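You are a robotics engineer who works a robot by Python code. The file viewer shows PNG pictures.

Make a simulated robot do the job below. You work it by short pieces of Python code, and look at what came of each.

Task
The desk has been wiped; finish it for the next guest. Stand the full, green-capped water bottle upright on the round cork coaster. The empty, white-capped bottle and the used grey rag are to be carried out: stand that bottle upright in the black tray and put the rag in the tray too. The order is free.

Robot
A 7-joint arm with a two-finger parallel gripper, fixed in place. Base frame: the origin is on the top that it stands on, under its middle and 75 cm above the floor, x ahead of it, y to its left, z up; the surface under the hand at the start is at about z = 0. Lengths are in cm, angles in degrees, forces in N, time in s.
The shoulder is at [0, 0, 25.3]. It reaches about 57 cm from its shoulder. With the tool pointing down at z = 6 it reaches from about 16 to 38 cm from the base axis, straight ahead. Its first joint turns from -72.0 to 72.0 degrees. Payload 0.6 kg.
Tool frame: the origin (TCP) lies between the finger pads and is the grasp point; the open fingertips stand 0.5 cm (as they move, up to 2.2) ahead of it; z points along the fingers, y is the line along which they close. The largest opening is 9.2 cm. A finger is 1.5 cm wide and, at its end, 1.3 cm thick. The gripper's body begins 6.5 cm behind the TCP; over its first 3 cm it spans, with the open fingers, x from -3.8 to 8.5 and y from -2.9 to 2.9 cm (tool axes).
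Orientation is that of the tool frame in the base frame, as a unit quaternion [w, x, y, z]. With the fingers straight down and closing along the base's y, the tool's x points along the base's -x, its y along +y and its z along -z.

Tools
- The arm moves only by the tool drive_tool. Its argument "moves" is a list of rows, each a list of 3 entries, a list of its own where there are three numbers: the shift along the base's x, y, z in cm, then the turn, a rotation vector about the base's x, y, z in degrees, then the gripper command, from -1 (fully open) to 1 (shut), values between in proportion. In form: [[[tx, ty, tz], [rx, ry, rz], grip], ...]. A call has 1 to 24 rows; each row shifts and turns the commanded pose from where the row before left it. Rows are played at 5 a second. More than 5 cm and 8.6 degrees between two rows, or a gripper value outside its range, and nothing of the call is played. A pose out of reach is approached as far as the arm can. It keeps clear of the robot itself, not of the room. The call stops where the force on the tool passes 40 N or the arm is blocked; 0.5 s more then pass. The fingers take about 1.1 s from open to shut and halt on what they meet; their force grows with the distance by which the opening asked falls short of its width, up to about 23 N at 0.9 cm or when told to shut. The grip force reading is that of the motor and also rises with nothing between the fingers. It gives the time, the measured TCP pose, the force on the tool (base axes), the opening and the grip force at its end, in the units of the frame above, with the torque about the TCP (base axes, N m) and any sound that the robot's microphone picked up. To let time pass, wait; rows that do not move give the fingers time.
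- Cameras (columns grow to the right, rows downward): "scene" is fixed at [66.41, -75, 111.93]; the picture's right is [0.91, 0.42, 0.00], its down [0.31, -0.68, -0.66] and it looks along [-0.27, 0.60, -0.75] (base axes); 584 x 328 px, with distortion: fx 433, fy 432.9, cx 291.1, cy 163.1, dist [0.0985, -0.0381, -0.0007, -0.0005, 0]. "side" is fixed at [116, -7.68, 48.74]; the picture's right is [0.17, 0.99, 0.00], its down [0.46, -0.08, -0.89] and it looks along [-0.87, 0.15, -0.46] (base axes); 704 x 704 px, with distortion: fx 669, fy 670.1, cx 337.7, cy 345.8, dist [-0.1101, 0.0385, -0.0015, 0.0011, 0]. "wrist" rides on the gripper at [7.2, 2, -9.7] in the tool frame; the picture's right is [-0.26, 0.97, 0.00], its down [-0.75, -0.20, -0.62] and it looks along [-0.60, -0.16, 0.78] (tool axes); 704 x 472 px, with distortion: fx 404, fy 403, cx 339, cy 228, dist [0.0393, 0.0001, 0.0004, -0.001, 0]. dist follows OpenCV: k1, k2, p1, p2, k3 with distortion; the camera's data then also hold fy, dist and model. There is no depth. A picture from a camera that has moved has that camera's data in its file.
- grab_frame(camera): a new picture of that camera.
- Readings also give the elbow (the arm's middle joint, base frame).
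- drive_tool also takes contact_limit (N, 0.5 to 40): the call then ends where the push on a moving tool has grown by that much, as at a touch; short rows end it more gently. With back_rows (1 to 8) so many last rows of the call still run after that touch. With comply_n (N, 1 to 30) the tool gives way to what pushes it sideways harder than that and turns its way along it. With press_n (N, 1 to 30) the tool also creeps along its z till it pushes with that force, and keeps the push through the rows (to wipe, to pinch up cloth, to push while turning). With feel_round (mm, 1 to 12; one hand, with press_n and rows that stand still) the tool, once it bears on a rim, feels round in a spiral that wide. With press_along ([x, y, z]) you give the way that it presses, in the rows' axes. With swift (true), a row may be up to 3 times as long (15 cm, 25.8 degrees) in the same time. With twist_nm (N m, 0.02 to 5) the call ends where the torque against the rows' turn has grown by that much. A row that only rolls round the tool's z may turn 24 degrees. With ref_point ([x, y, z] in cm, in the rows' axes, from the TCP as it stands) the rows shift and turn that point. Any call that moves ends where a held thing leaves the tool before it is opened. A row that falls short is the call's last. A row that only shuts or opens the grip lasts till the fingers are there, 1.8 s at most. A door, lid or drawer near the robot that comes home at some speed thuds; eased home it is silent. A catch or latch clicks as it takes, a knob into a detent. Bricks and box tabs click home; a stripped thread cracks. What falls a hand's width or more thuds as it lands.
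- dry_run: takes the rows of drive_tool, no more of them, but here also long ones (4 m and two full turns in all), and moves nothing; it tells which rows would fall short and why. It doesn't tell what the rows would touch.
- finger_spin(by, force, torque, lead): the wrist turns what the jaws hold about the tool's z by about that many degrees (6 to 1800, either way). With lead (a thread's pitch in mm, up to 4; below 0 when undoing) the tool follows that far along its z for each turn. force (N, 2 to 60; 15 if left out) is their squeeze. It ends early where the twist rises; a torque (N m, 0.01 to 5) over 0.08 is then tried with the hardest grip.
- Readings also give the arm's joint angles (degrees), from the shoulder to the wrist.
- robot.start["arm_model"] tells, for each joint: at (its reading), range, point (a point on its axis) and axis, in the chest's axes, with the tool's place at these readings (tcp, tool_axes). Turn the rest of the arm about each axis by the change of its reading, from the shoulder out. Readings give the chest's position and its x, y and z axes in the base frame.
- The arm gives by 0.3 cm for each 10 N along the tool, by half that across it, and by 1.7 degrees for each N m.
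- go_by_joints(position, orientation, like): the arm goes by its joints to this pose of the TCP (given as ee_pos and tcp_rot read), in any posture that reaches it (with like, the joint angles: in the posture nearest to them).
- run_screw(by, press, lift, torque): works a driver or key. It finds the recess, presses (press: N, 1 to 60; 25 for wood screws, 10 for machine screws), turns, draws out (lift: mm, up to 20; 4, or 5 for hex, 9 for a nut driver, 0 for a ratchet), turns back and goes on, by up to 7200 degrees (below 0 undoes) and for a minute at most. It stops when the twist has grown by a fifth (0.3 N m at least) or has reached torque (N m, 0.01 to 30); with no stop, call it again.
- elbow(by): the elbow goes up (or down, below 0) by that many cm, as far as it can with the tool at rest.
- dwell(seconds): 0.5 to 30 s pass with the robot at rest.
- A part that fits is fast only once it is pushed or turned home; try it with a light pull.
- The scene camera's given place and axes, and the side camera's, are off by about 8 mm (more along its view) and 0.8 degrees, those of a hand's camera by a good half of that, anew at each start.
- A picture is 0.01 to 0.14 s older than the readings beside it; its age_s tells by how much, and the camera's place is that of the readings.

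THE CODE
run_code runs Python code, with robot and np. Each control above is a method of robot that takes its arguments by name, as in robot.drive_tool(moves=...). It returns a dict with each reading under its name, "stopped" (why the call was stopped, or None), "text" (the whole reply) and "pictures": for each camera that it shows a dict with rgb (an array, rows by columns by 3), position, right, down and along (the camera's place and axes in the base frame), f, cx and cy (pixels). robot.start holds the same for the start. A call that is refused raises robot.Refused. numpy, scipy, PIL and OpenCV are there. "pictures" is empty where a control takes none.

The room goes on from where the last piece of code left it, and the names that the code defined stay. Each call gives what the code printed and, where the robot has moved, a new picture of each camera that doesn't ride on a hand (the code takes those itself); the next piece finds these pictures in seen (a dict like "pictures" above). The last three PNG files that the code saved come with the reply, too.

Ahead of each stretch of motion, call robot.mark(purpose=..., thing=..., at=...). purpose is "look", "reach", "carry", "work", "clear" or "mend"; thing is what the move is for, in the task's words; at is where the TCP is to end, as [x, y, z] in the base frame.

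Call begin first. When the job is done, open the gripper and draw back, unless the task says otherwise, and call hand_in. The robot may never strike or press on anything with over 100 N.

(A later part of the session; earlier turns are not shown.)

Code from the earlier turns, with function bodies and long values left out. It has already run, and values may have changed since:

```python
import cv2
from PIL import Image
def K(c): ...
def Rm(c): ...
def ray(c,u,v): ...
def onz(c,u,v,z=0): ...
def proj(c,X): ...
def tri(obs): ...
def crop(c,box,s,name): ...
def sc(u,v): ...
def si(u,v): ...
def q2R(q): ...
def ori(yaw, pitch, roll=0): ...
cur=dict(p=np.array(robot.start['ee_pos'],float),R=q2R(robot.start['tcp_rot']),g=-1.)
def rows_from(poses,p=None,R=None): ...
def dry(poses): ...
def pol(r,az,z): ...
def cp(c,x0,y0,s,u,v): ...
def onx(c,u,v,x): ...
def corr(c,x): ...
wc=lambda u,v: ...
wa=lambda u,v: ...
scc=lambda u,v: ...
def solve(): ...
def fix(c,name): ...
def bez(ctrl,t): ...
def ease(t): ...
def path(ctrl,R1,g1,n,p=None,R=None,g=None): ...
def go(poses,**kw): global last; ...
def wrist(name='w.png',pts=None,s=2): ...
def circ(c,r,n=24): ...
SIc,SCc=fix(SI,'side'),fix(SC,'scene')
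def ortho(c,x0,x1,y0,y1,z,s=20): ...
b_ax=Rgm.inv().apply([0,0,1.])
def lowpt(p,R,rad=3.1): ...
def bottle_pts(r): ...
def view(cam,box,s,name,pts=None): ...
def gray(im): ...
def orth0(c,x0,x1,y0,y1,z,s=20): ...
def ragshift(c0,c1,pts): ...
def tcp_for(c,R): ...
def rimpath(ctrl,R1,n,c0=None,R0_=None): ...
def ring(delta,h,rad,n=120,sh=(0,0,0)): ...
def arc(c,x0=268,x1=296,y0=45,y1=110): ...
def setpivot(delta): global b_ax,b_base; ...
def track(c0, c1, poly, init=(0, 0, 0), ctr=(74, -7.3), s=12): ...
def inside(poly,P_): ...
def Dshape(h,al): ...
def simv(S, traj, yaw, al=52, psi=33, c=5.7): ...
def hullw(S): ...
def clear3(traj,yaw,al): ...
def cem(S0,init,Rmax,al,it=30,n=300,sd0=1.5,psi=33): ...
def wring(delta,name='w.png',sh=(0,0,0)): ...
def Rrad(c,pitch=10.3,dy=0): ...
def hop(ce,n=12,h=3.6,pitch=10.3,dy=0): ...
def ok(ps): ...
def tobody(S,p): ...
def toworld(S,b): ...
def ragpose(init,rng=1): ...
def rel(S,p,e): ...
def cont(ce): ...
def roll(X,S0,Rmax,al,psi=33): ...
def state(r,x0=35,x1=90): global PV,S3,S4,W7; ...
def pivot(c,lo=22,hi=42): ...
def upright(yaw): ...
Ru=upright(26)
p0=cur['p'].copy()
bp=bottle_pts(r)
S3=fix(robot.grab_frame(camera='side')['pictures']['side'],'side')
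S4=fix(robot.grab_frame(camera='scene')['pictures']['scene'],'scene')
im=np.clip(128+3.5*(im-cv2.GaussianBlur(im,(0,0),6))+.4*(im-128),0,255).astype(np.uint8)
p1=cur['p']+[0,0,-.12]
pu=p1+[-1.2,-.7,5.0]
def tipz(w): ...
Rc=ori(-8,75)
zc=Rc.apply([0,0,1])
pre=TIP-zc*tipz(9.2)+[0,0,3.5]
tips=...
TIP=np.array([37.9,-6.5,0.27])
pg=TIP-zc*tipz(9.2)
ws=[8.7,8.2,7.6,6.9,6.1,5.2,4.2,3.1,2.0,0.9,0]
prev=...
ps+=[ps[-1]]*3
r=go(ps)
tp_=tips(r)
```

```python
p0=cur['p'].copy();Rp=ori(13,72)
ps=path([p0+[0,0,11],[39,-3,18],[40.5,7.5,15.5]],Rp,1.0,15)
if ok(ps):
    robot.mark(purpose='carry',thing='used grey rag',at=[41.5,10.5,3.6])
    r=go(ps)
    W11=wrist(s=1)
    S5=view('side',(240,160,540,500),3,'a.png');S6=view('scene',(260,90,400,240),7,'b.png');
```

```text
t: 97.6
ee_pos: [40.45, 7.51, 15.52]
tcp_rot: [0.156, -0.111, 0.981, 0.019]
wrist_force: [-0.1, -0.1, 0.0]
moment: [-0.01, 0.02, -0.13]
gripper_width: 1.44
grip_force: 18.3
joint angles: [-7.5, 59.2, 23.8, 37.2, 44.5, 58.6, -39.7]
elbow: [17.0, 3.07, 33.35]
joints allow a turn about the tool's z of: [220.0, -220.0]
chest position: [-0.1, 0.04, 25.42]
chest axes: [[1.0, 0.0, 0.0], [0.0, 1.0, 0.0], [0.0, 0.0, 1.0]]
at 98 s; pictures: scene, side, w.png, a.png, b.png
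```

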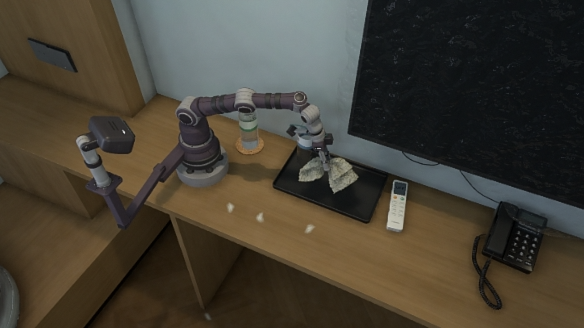

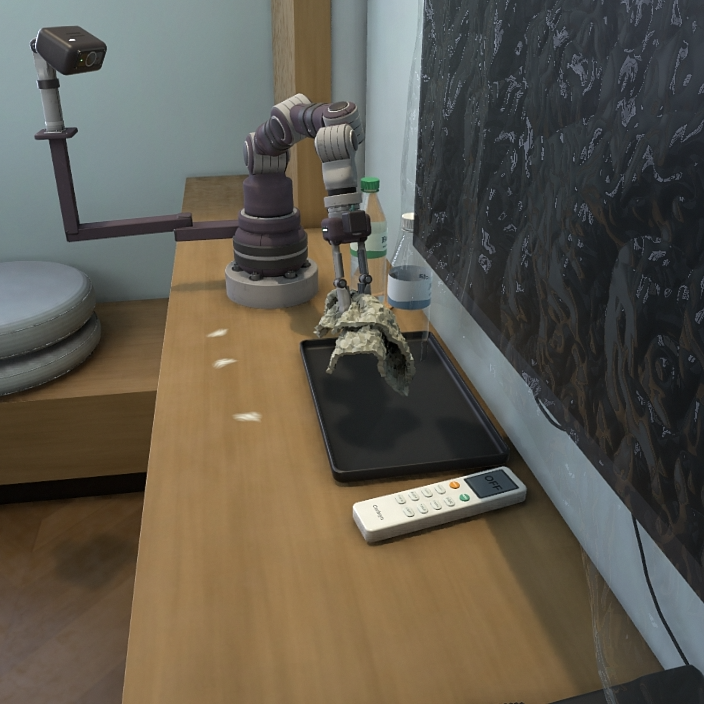

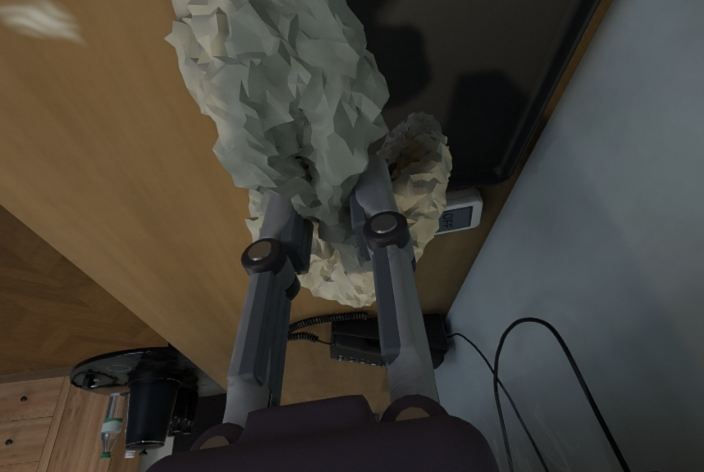

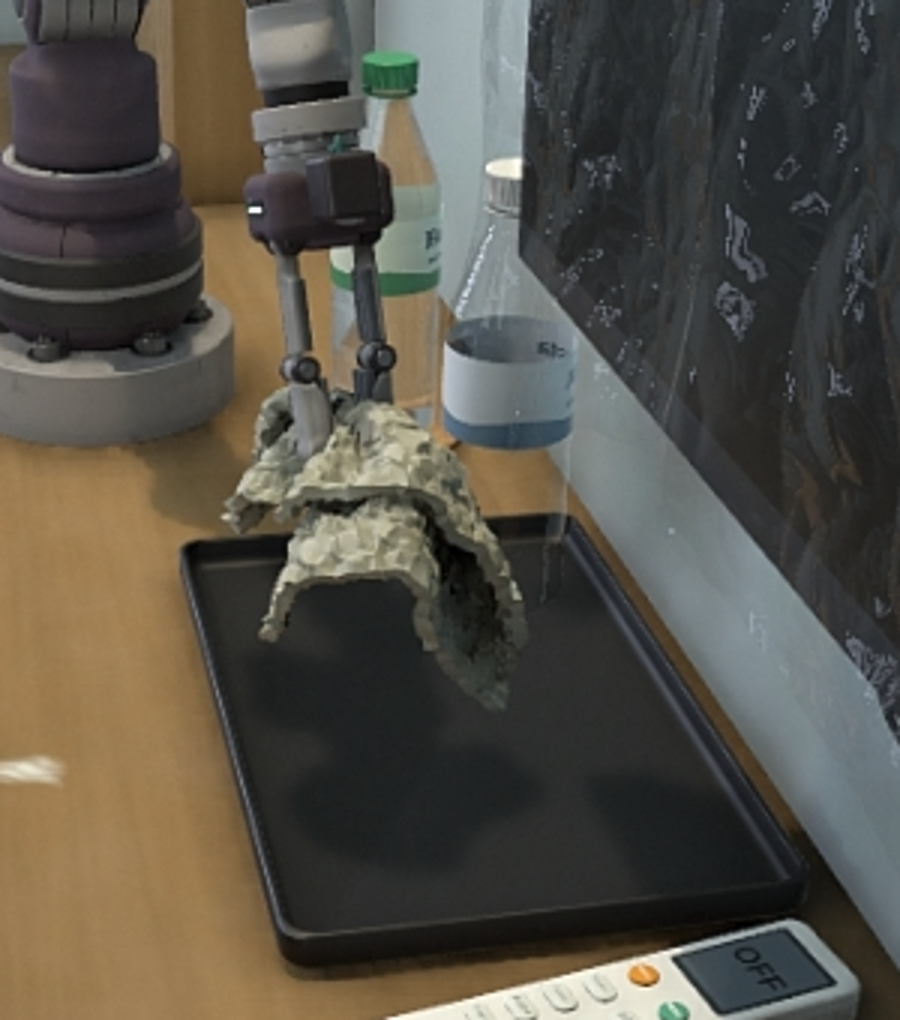

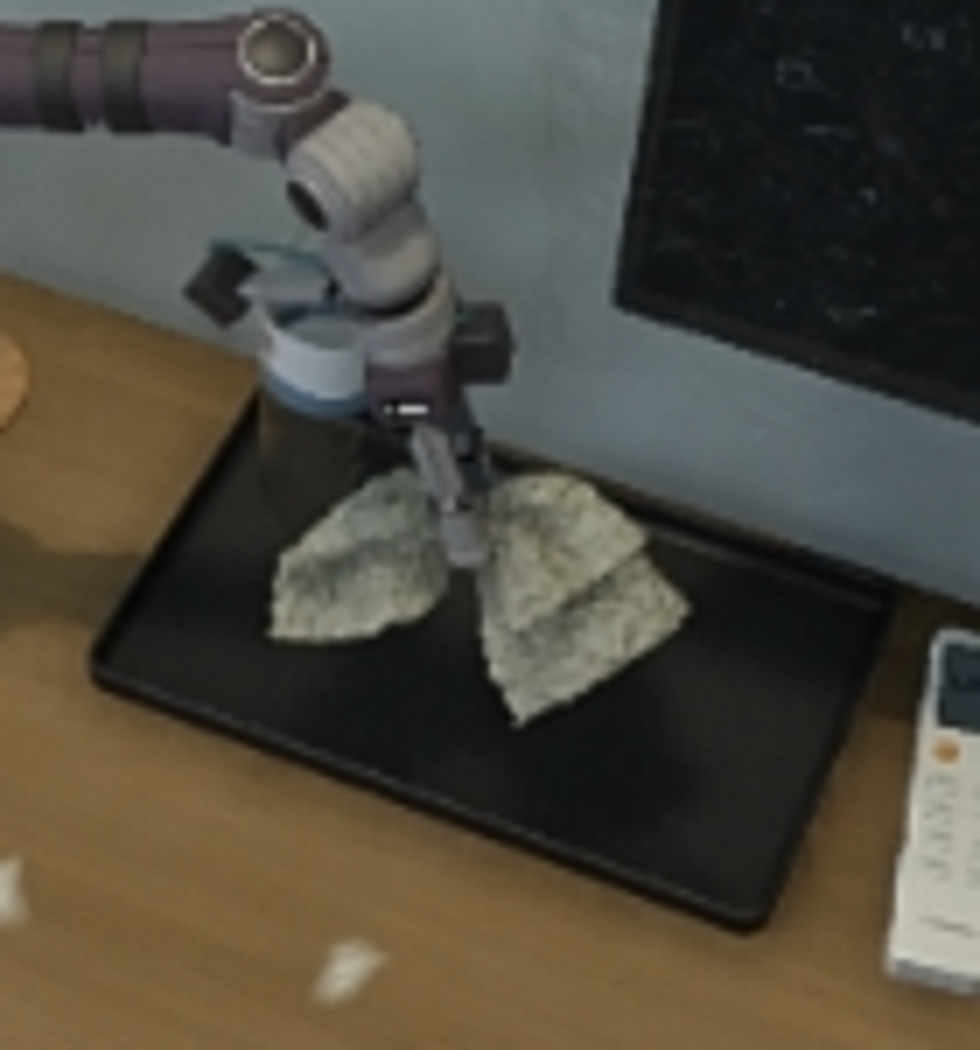

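```python
s5=lambda u,v: cp(S5,240,160,3,u,v);s6=lambda u,v: cp(S6,260,90,7,u,v)
print('A',tri([s5(228,520),s6(270,635)]),'D',tri([s5(267,638),s6(519,724)]),'C',tri([s5(495,710),(fix(W11,'wrist'),420,113)]),'far',tri([s5(400,572),s6(690,608)]))
CAM=np.array([[x,y,z] for x in(6,9) for y in(.5,3.6) for z in(-11.7,-8.3)]);BOX=np.array([[x,y,z] for x,y in((-3.8,1.3),(-1.5,2.9),(0,2.8),(-2.5,1.5)) for z in(-6.5,-8,-10)]+[[x,y,z] for x,y in((-2.6,0),(-1.9,1.9),(0,2.8)) for z in(-12,-15,-18,-21)])
def chk(ps):
    db=min((np.hypot(*((p+R.apply(CAM))[:,:2]-[30,17.85]).T)-3.2).min() for p,R,_ in ps)
    df=min(np.linalg.norm(np.maximum(np.array([41,12.7,18.8])-(p+R.apply(BOX)),0),axis=1).min() for p,R,_ in ps);print('to bottle %.1f to tv wrap %.1f'%(db,df))
for yaw,pe in((11,[41.3,10.7,3.7]),(9,[41.3,10.9,3.7]),(13,[41.3,10.7,3.7])):
    Rq=ori(yaw,73);ps=path([[40.5,9.2,12],[41,pe[1],9.5],pe],Rq,1.0,12);chk(ps);print(ok(ps))
```

```text
A (array([33.52,  3.62,  7.01]), [0.07, 0.07]) D (array([45.36,  3.51,  7.39]), [0.11, 0.11]) C (array([46.79, 13.29,  4.  ]), [0.27, 0.27]) far (array([50.83,  7.86, 13.07]), [0.08, 0.08])
to bottle 2.4 to tv wrap 1.0
True
to bottle 1.9 to tv wrap 0.9
True
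to bottle 2.7 to tv wrap 1.0
True
at 98 s; pictures: scene, side
```

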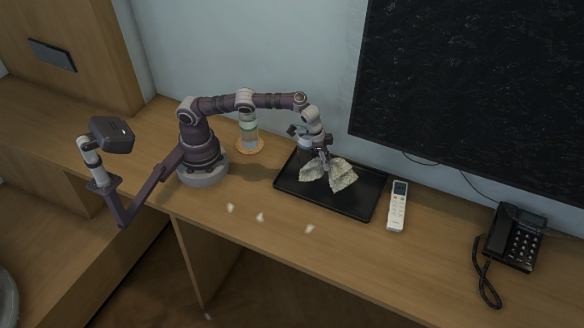

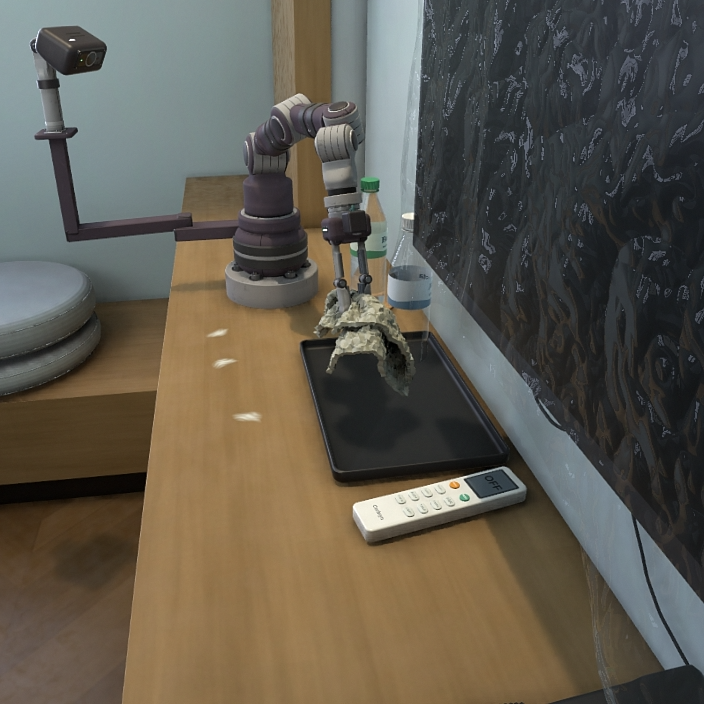

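```python
Rq=ori(12,71);pe=np.array([41.2,10.8,3.4])
ps=path([[39.8,9.2,12],[40.0,10.6,8.5],pe],Rq,1.0,14);chk(ps)
print(np.array([p for p,_,_ in ps])[4:10])
if ok(ps):
    r=go(ps)
    W11=wrist(s=1)
    S5=view('side',(260,200,540,500),4,'a.png');S6=view('scene',(260,90,400,240),7,'b.png');
```

```text
to bottle 2.4 to tv wrap 1.3
[[40.12  8.89 12.4 ]
 [40.1   9.31 11.27]
 [40.14  9.71 10.05]
 [40.24 10.06  8.78]
 [40.4  10.34  7.49]
 [40.6  10.55  6.26]]
t: 101.3
ee_pos: [41.06, 10.71, 3.44]
tcp_rot: [0.165, -0.107, 0.98, 0.016]
wrist_force: [0.8, -0.1, 4.4]
moment: [-0.03, -0.01, -0.12]
gripper_width: 1.44
grip_force: 18.6
joint angles: [-10.8, 79.9, 29.2, 34.9, 37.4, 38.3, -31.8]
elbow: [18.79, 4.55, 26.93]
joints allow a turn about the tool's z of: [220.0, -220.0]
chest position: [-0.1, 0.04, 25.42]
chest axes: [[1.0, 0.0, 0.0], [0.0, 1.0, 0.0], [0.0, 0.0, 1.0]]
at 101 s; pictures: scene, side, w.png, a.png, b.png
```

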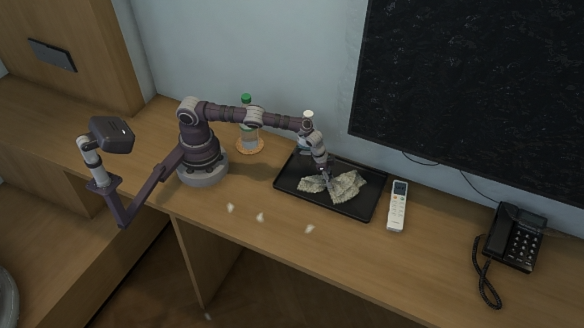

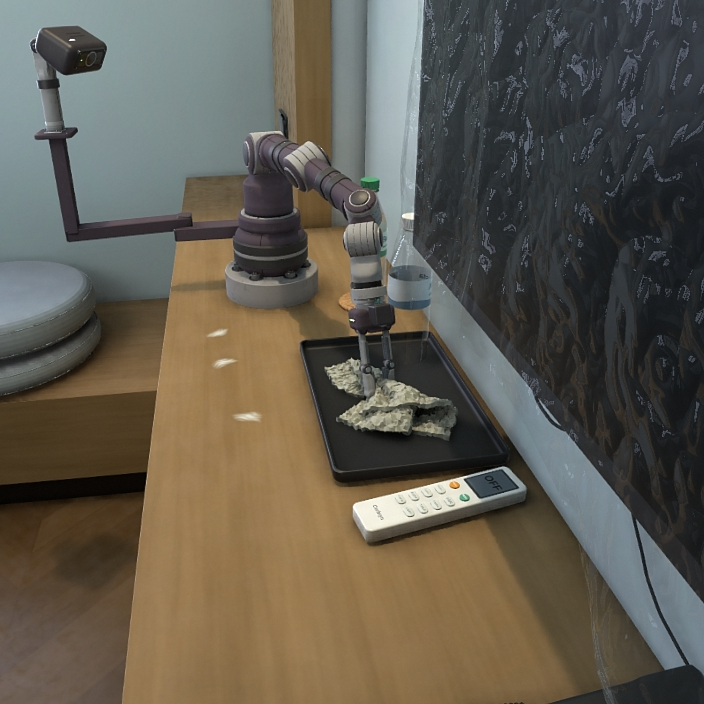

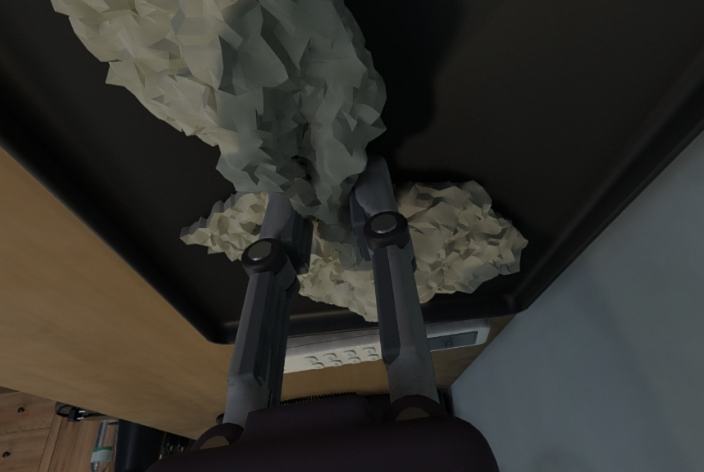

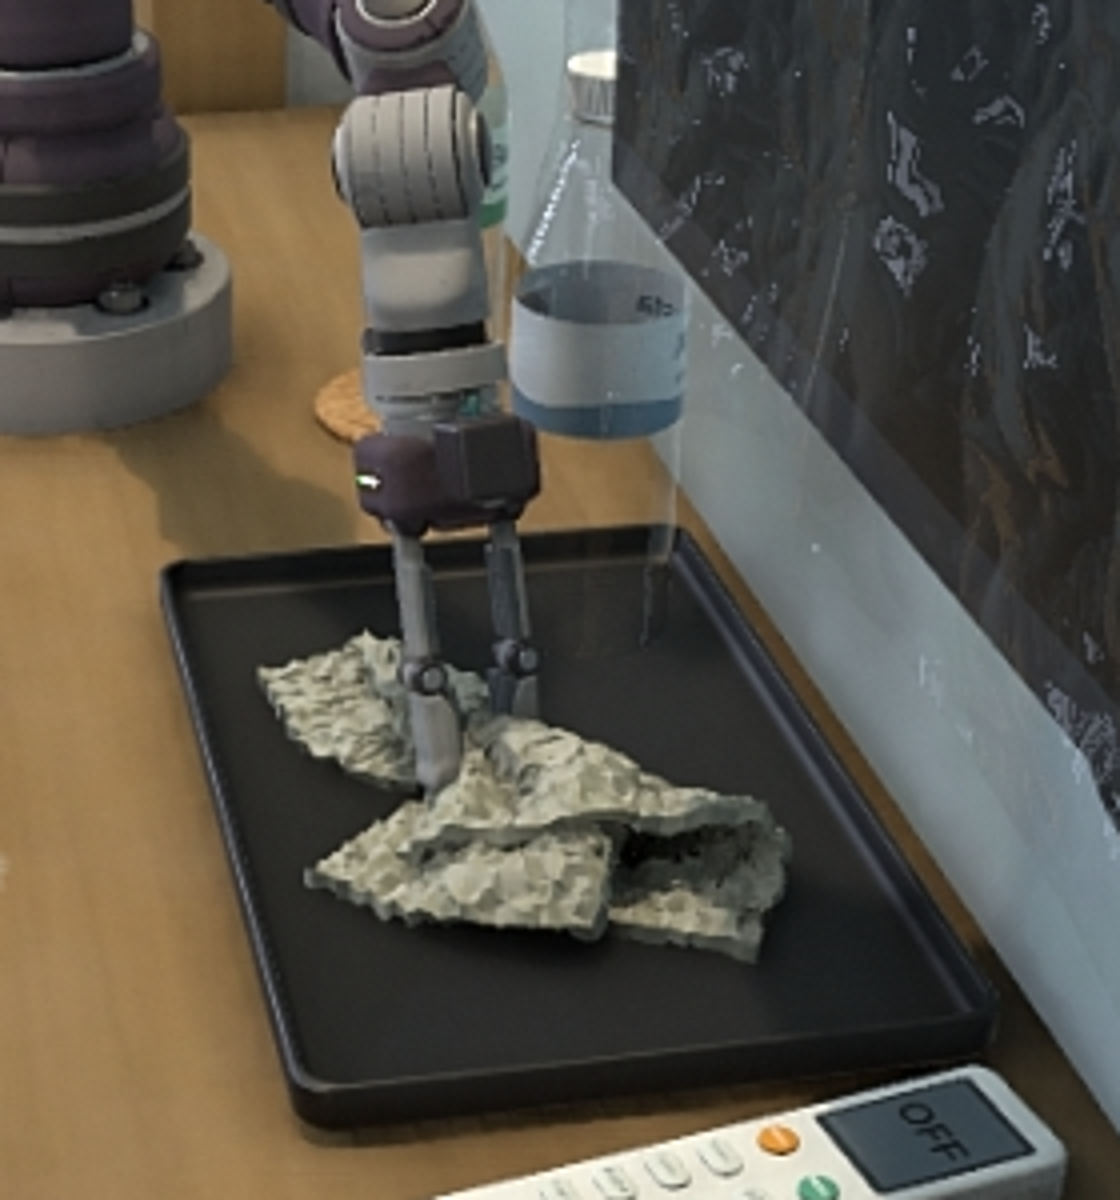

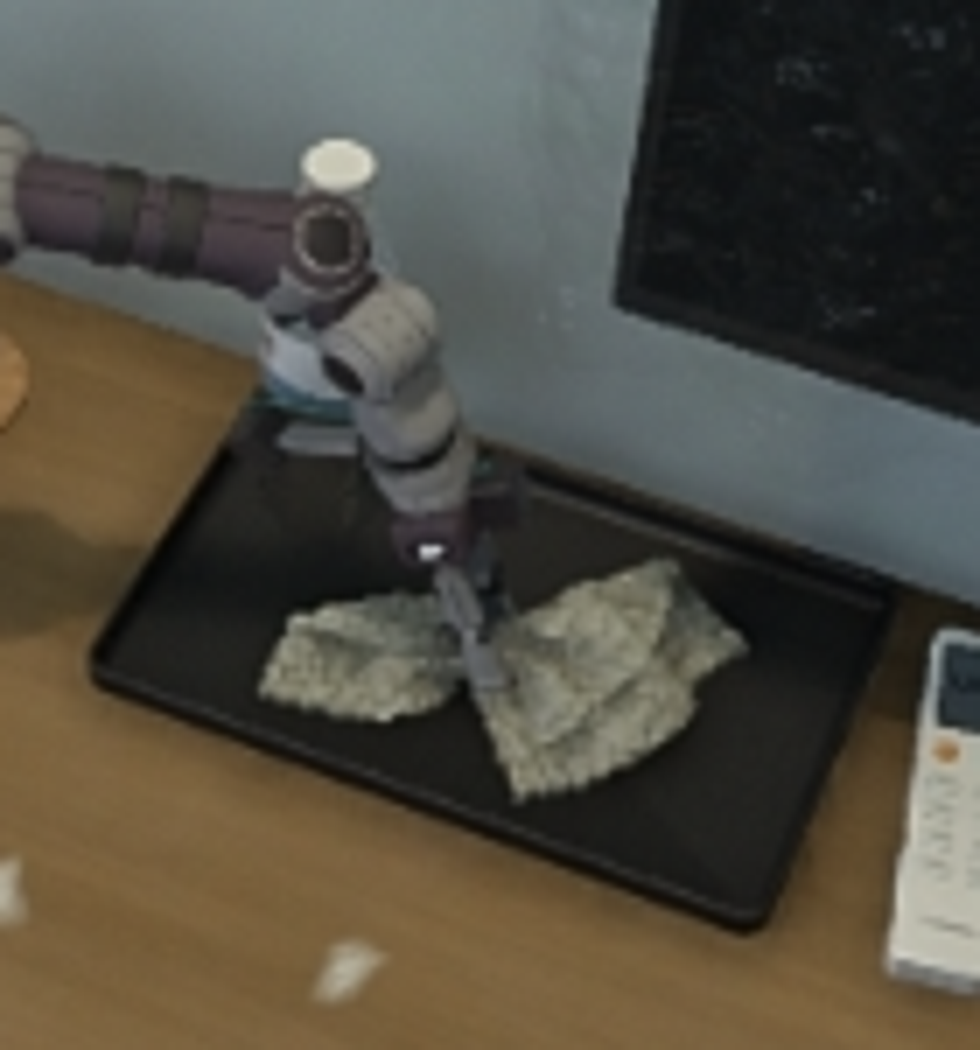

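```python
p0=cur['p'].copy();pe=np.array([30,-4,22.])
ps=[(p0,Rq,-0.6)]+path([p0+[-1.2,-.3,7],[38,8,14],pe],ori(0,82),-1,14,g=-.6);chk(ps)
if ok(ps):
    robot.mark(purpose='clear',thing='used grey rag',at=pe.tolist())
    r=go(ps)
    S5=view('side',(280,160,560,560),3,'a.png');S6=view('scene',(210,70,430,250),6,'b.png')
    Image.fromarray(np.vstack([np.hstack([ortho(c,0,72,-3,27,.8,12) for c in cs]) for cs in((SIc,SCc),(S5,S6))])).save('c.png')
```

```text
to bottle 2.3 to tv wrap 1.4
t: 105.7
ee_pos: [30.06, -4.1, 22.1]
tcp_rot: [0.068, -0.002, 0.998, -0.002]
wrist_force: [0.0, -0.1, 0.0]
moment: [0.0, 0.01, -0.01]
gripper_width: 8.97
grip_force: 0.0
joint angles: [28.4, 29.2, 44.2, 73.8, 58.6, 64.6, -47.3]
elbow: [9.95, -3.46, 41.22]
joints allow a turn about the tool's z of: [230.0, -220.0]
chest position: [-0.1, 0.04, 25.42]
chest axes: [[1.0, 0.0, 0.0], [0.0, 1.0, 0.0], [0.0, 0.0, 1.0]]
at 106 s; pictures: scene, side, a.png, b.png, c.png
```

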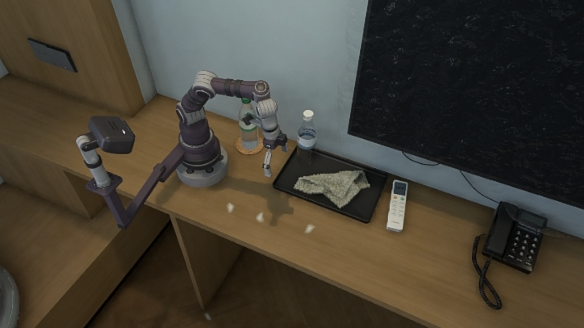

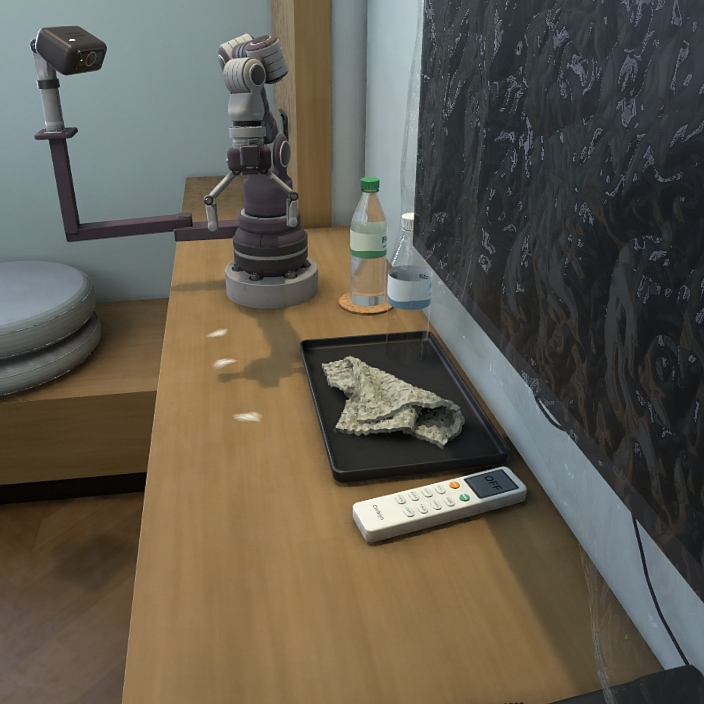

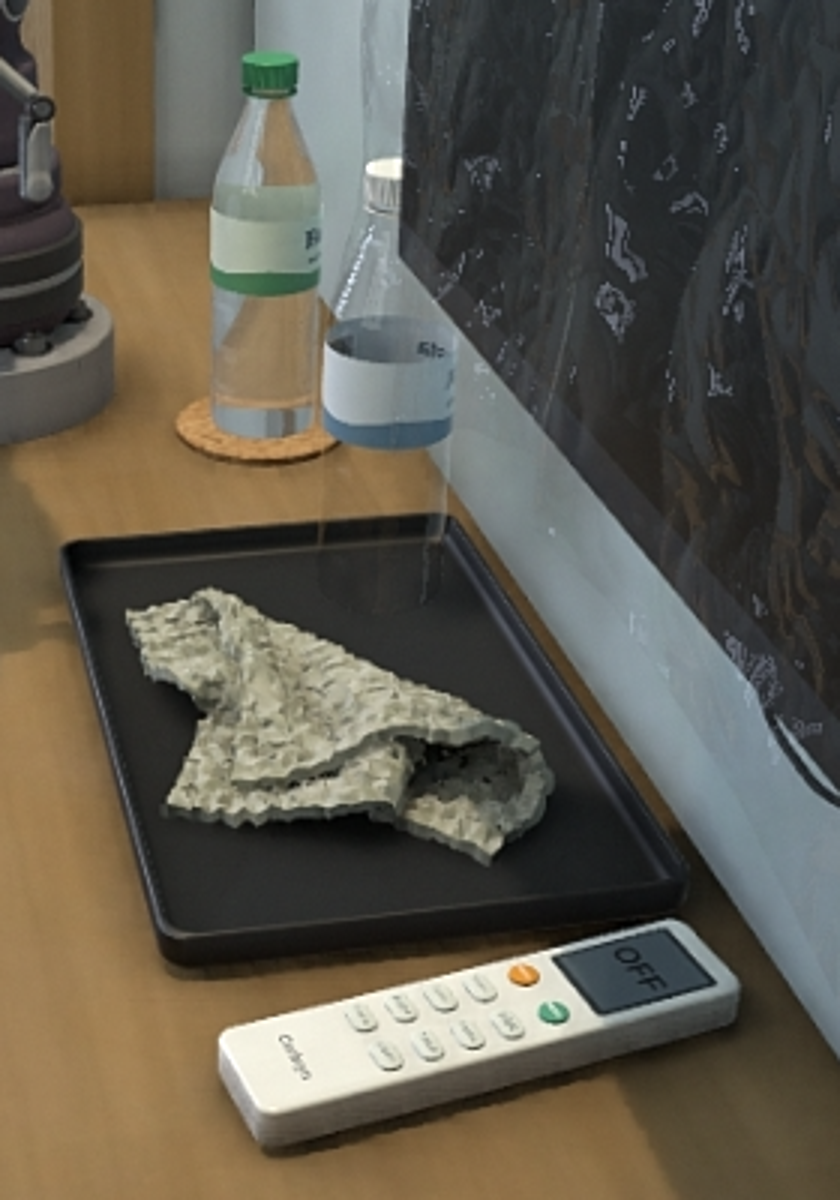

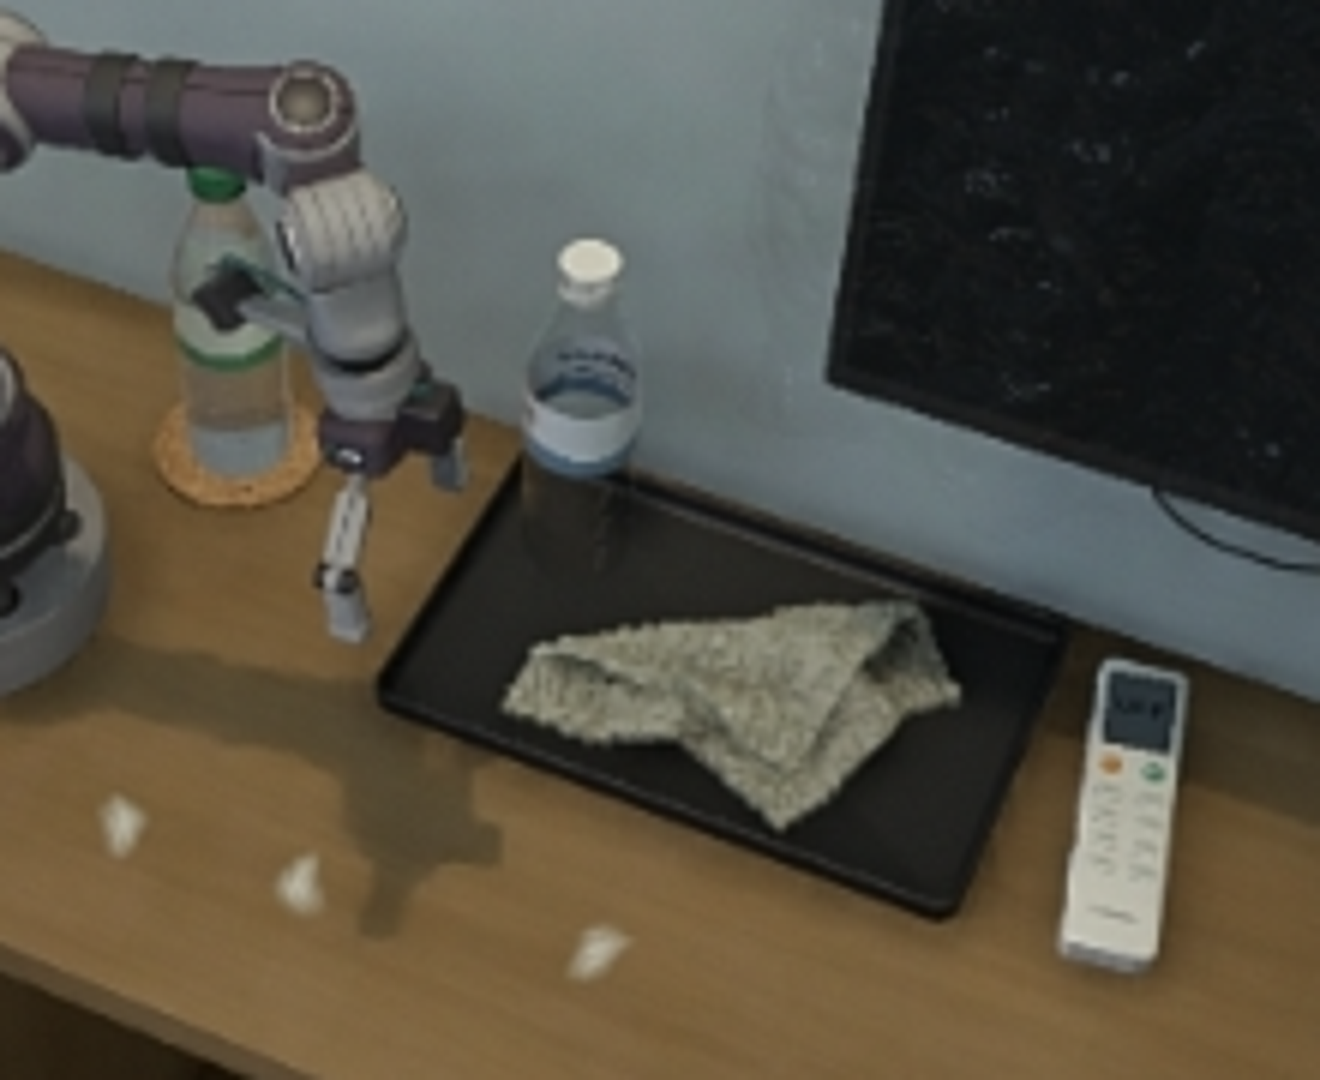

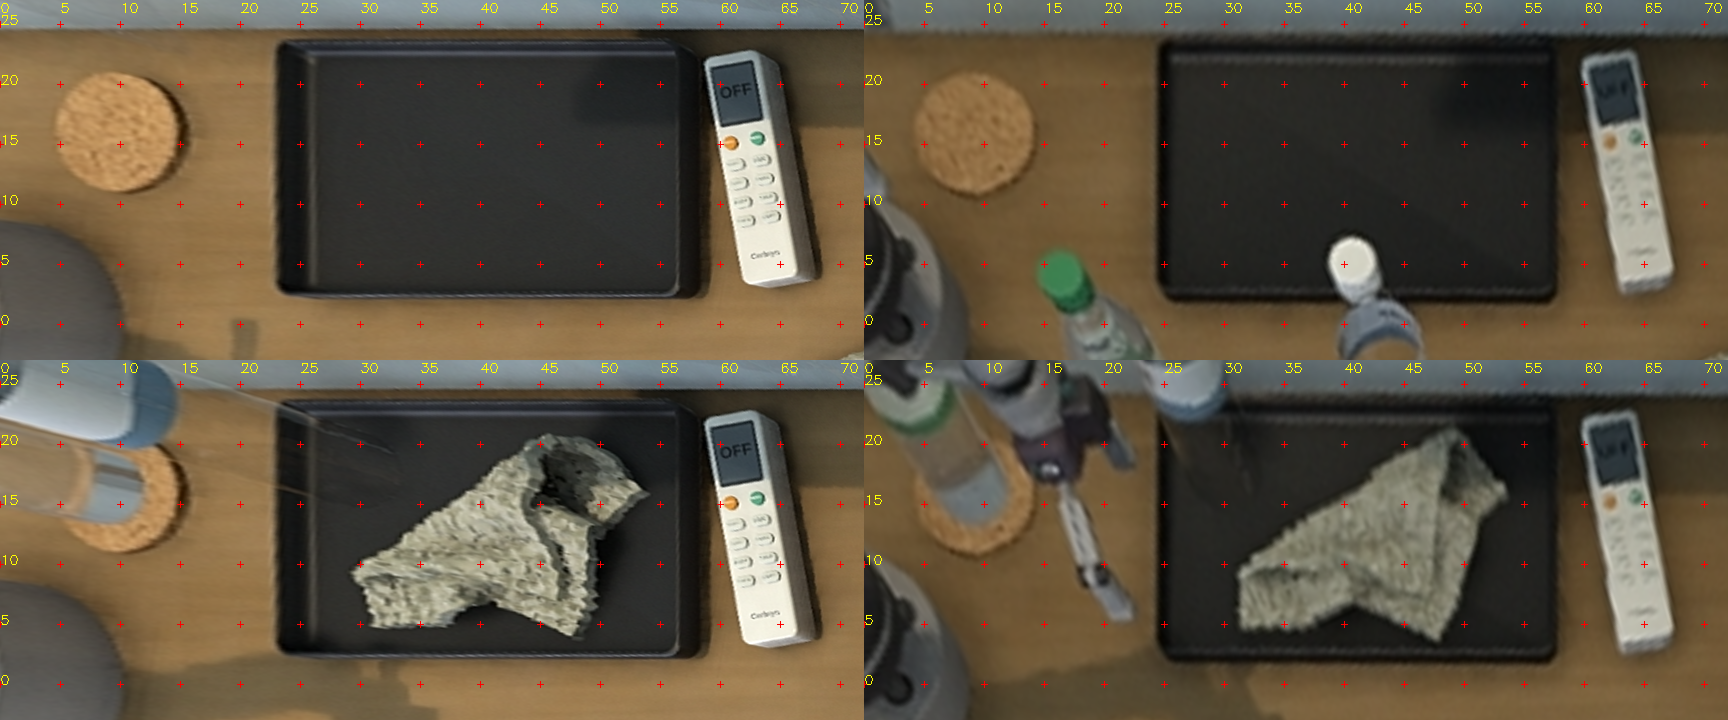

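Request:
hand_in()

```text
Handed in.
```

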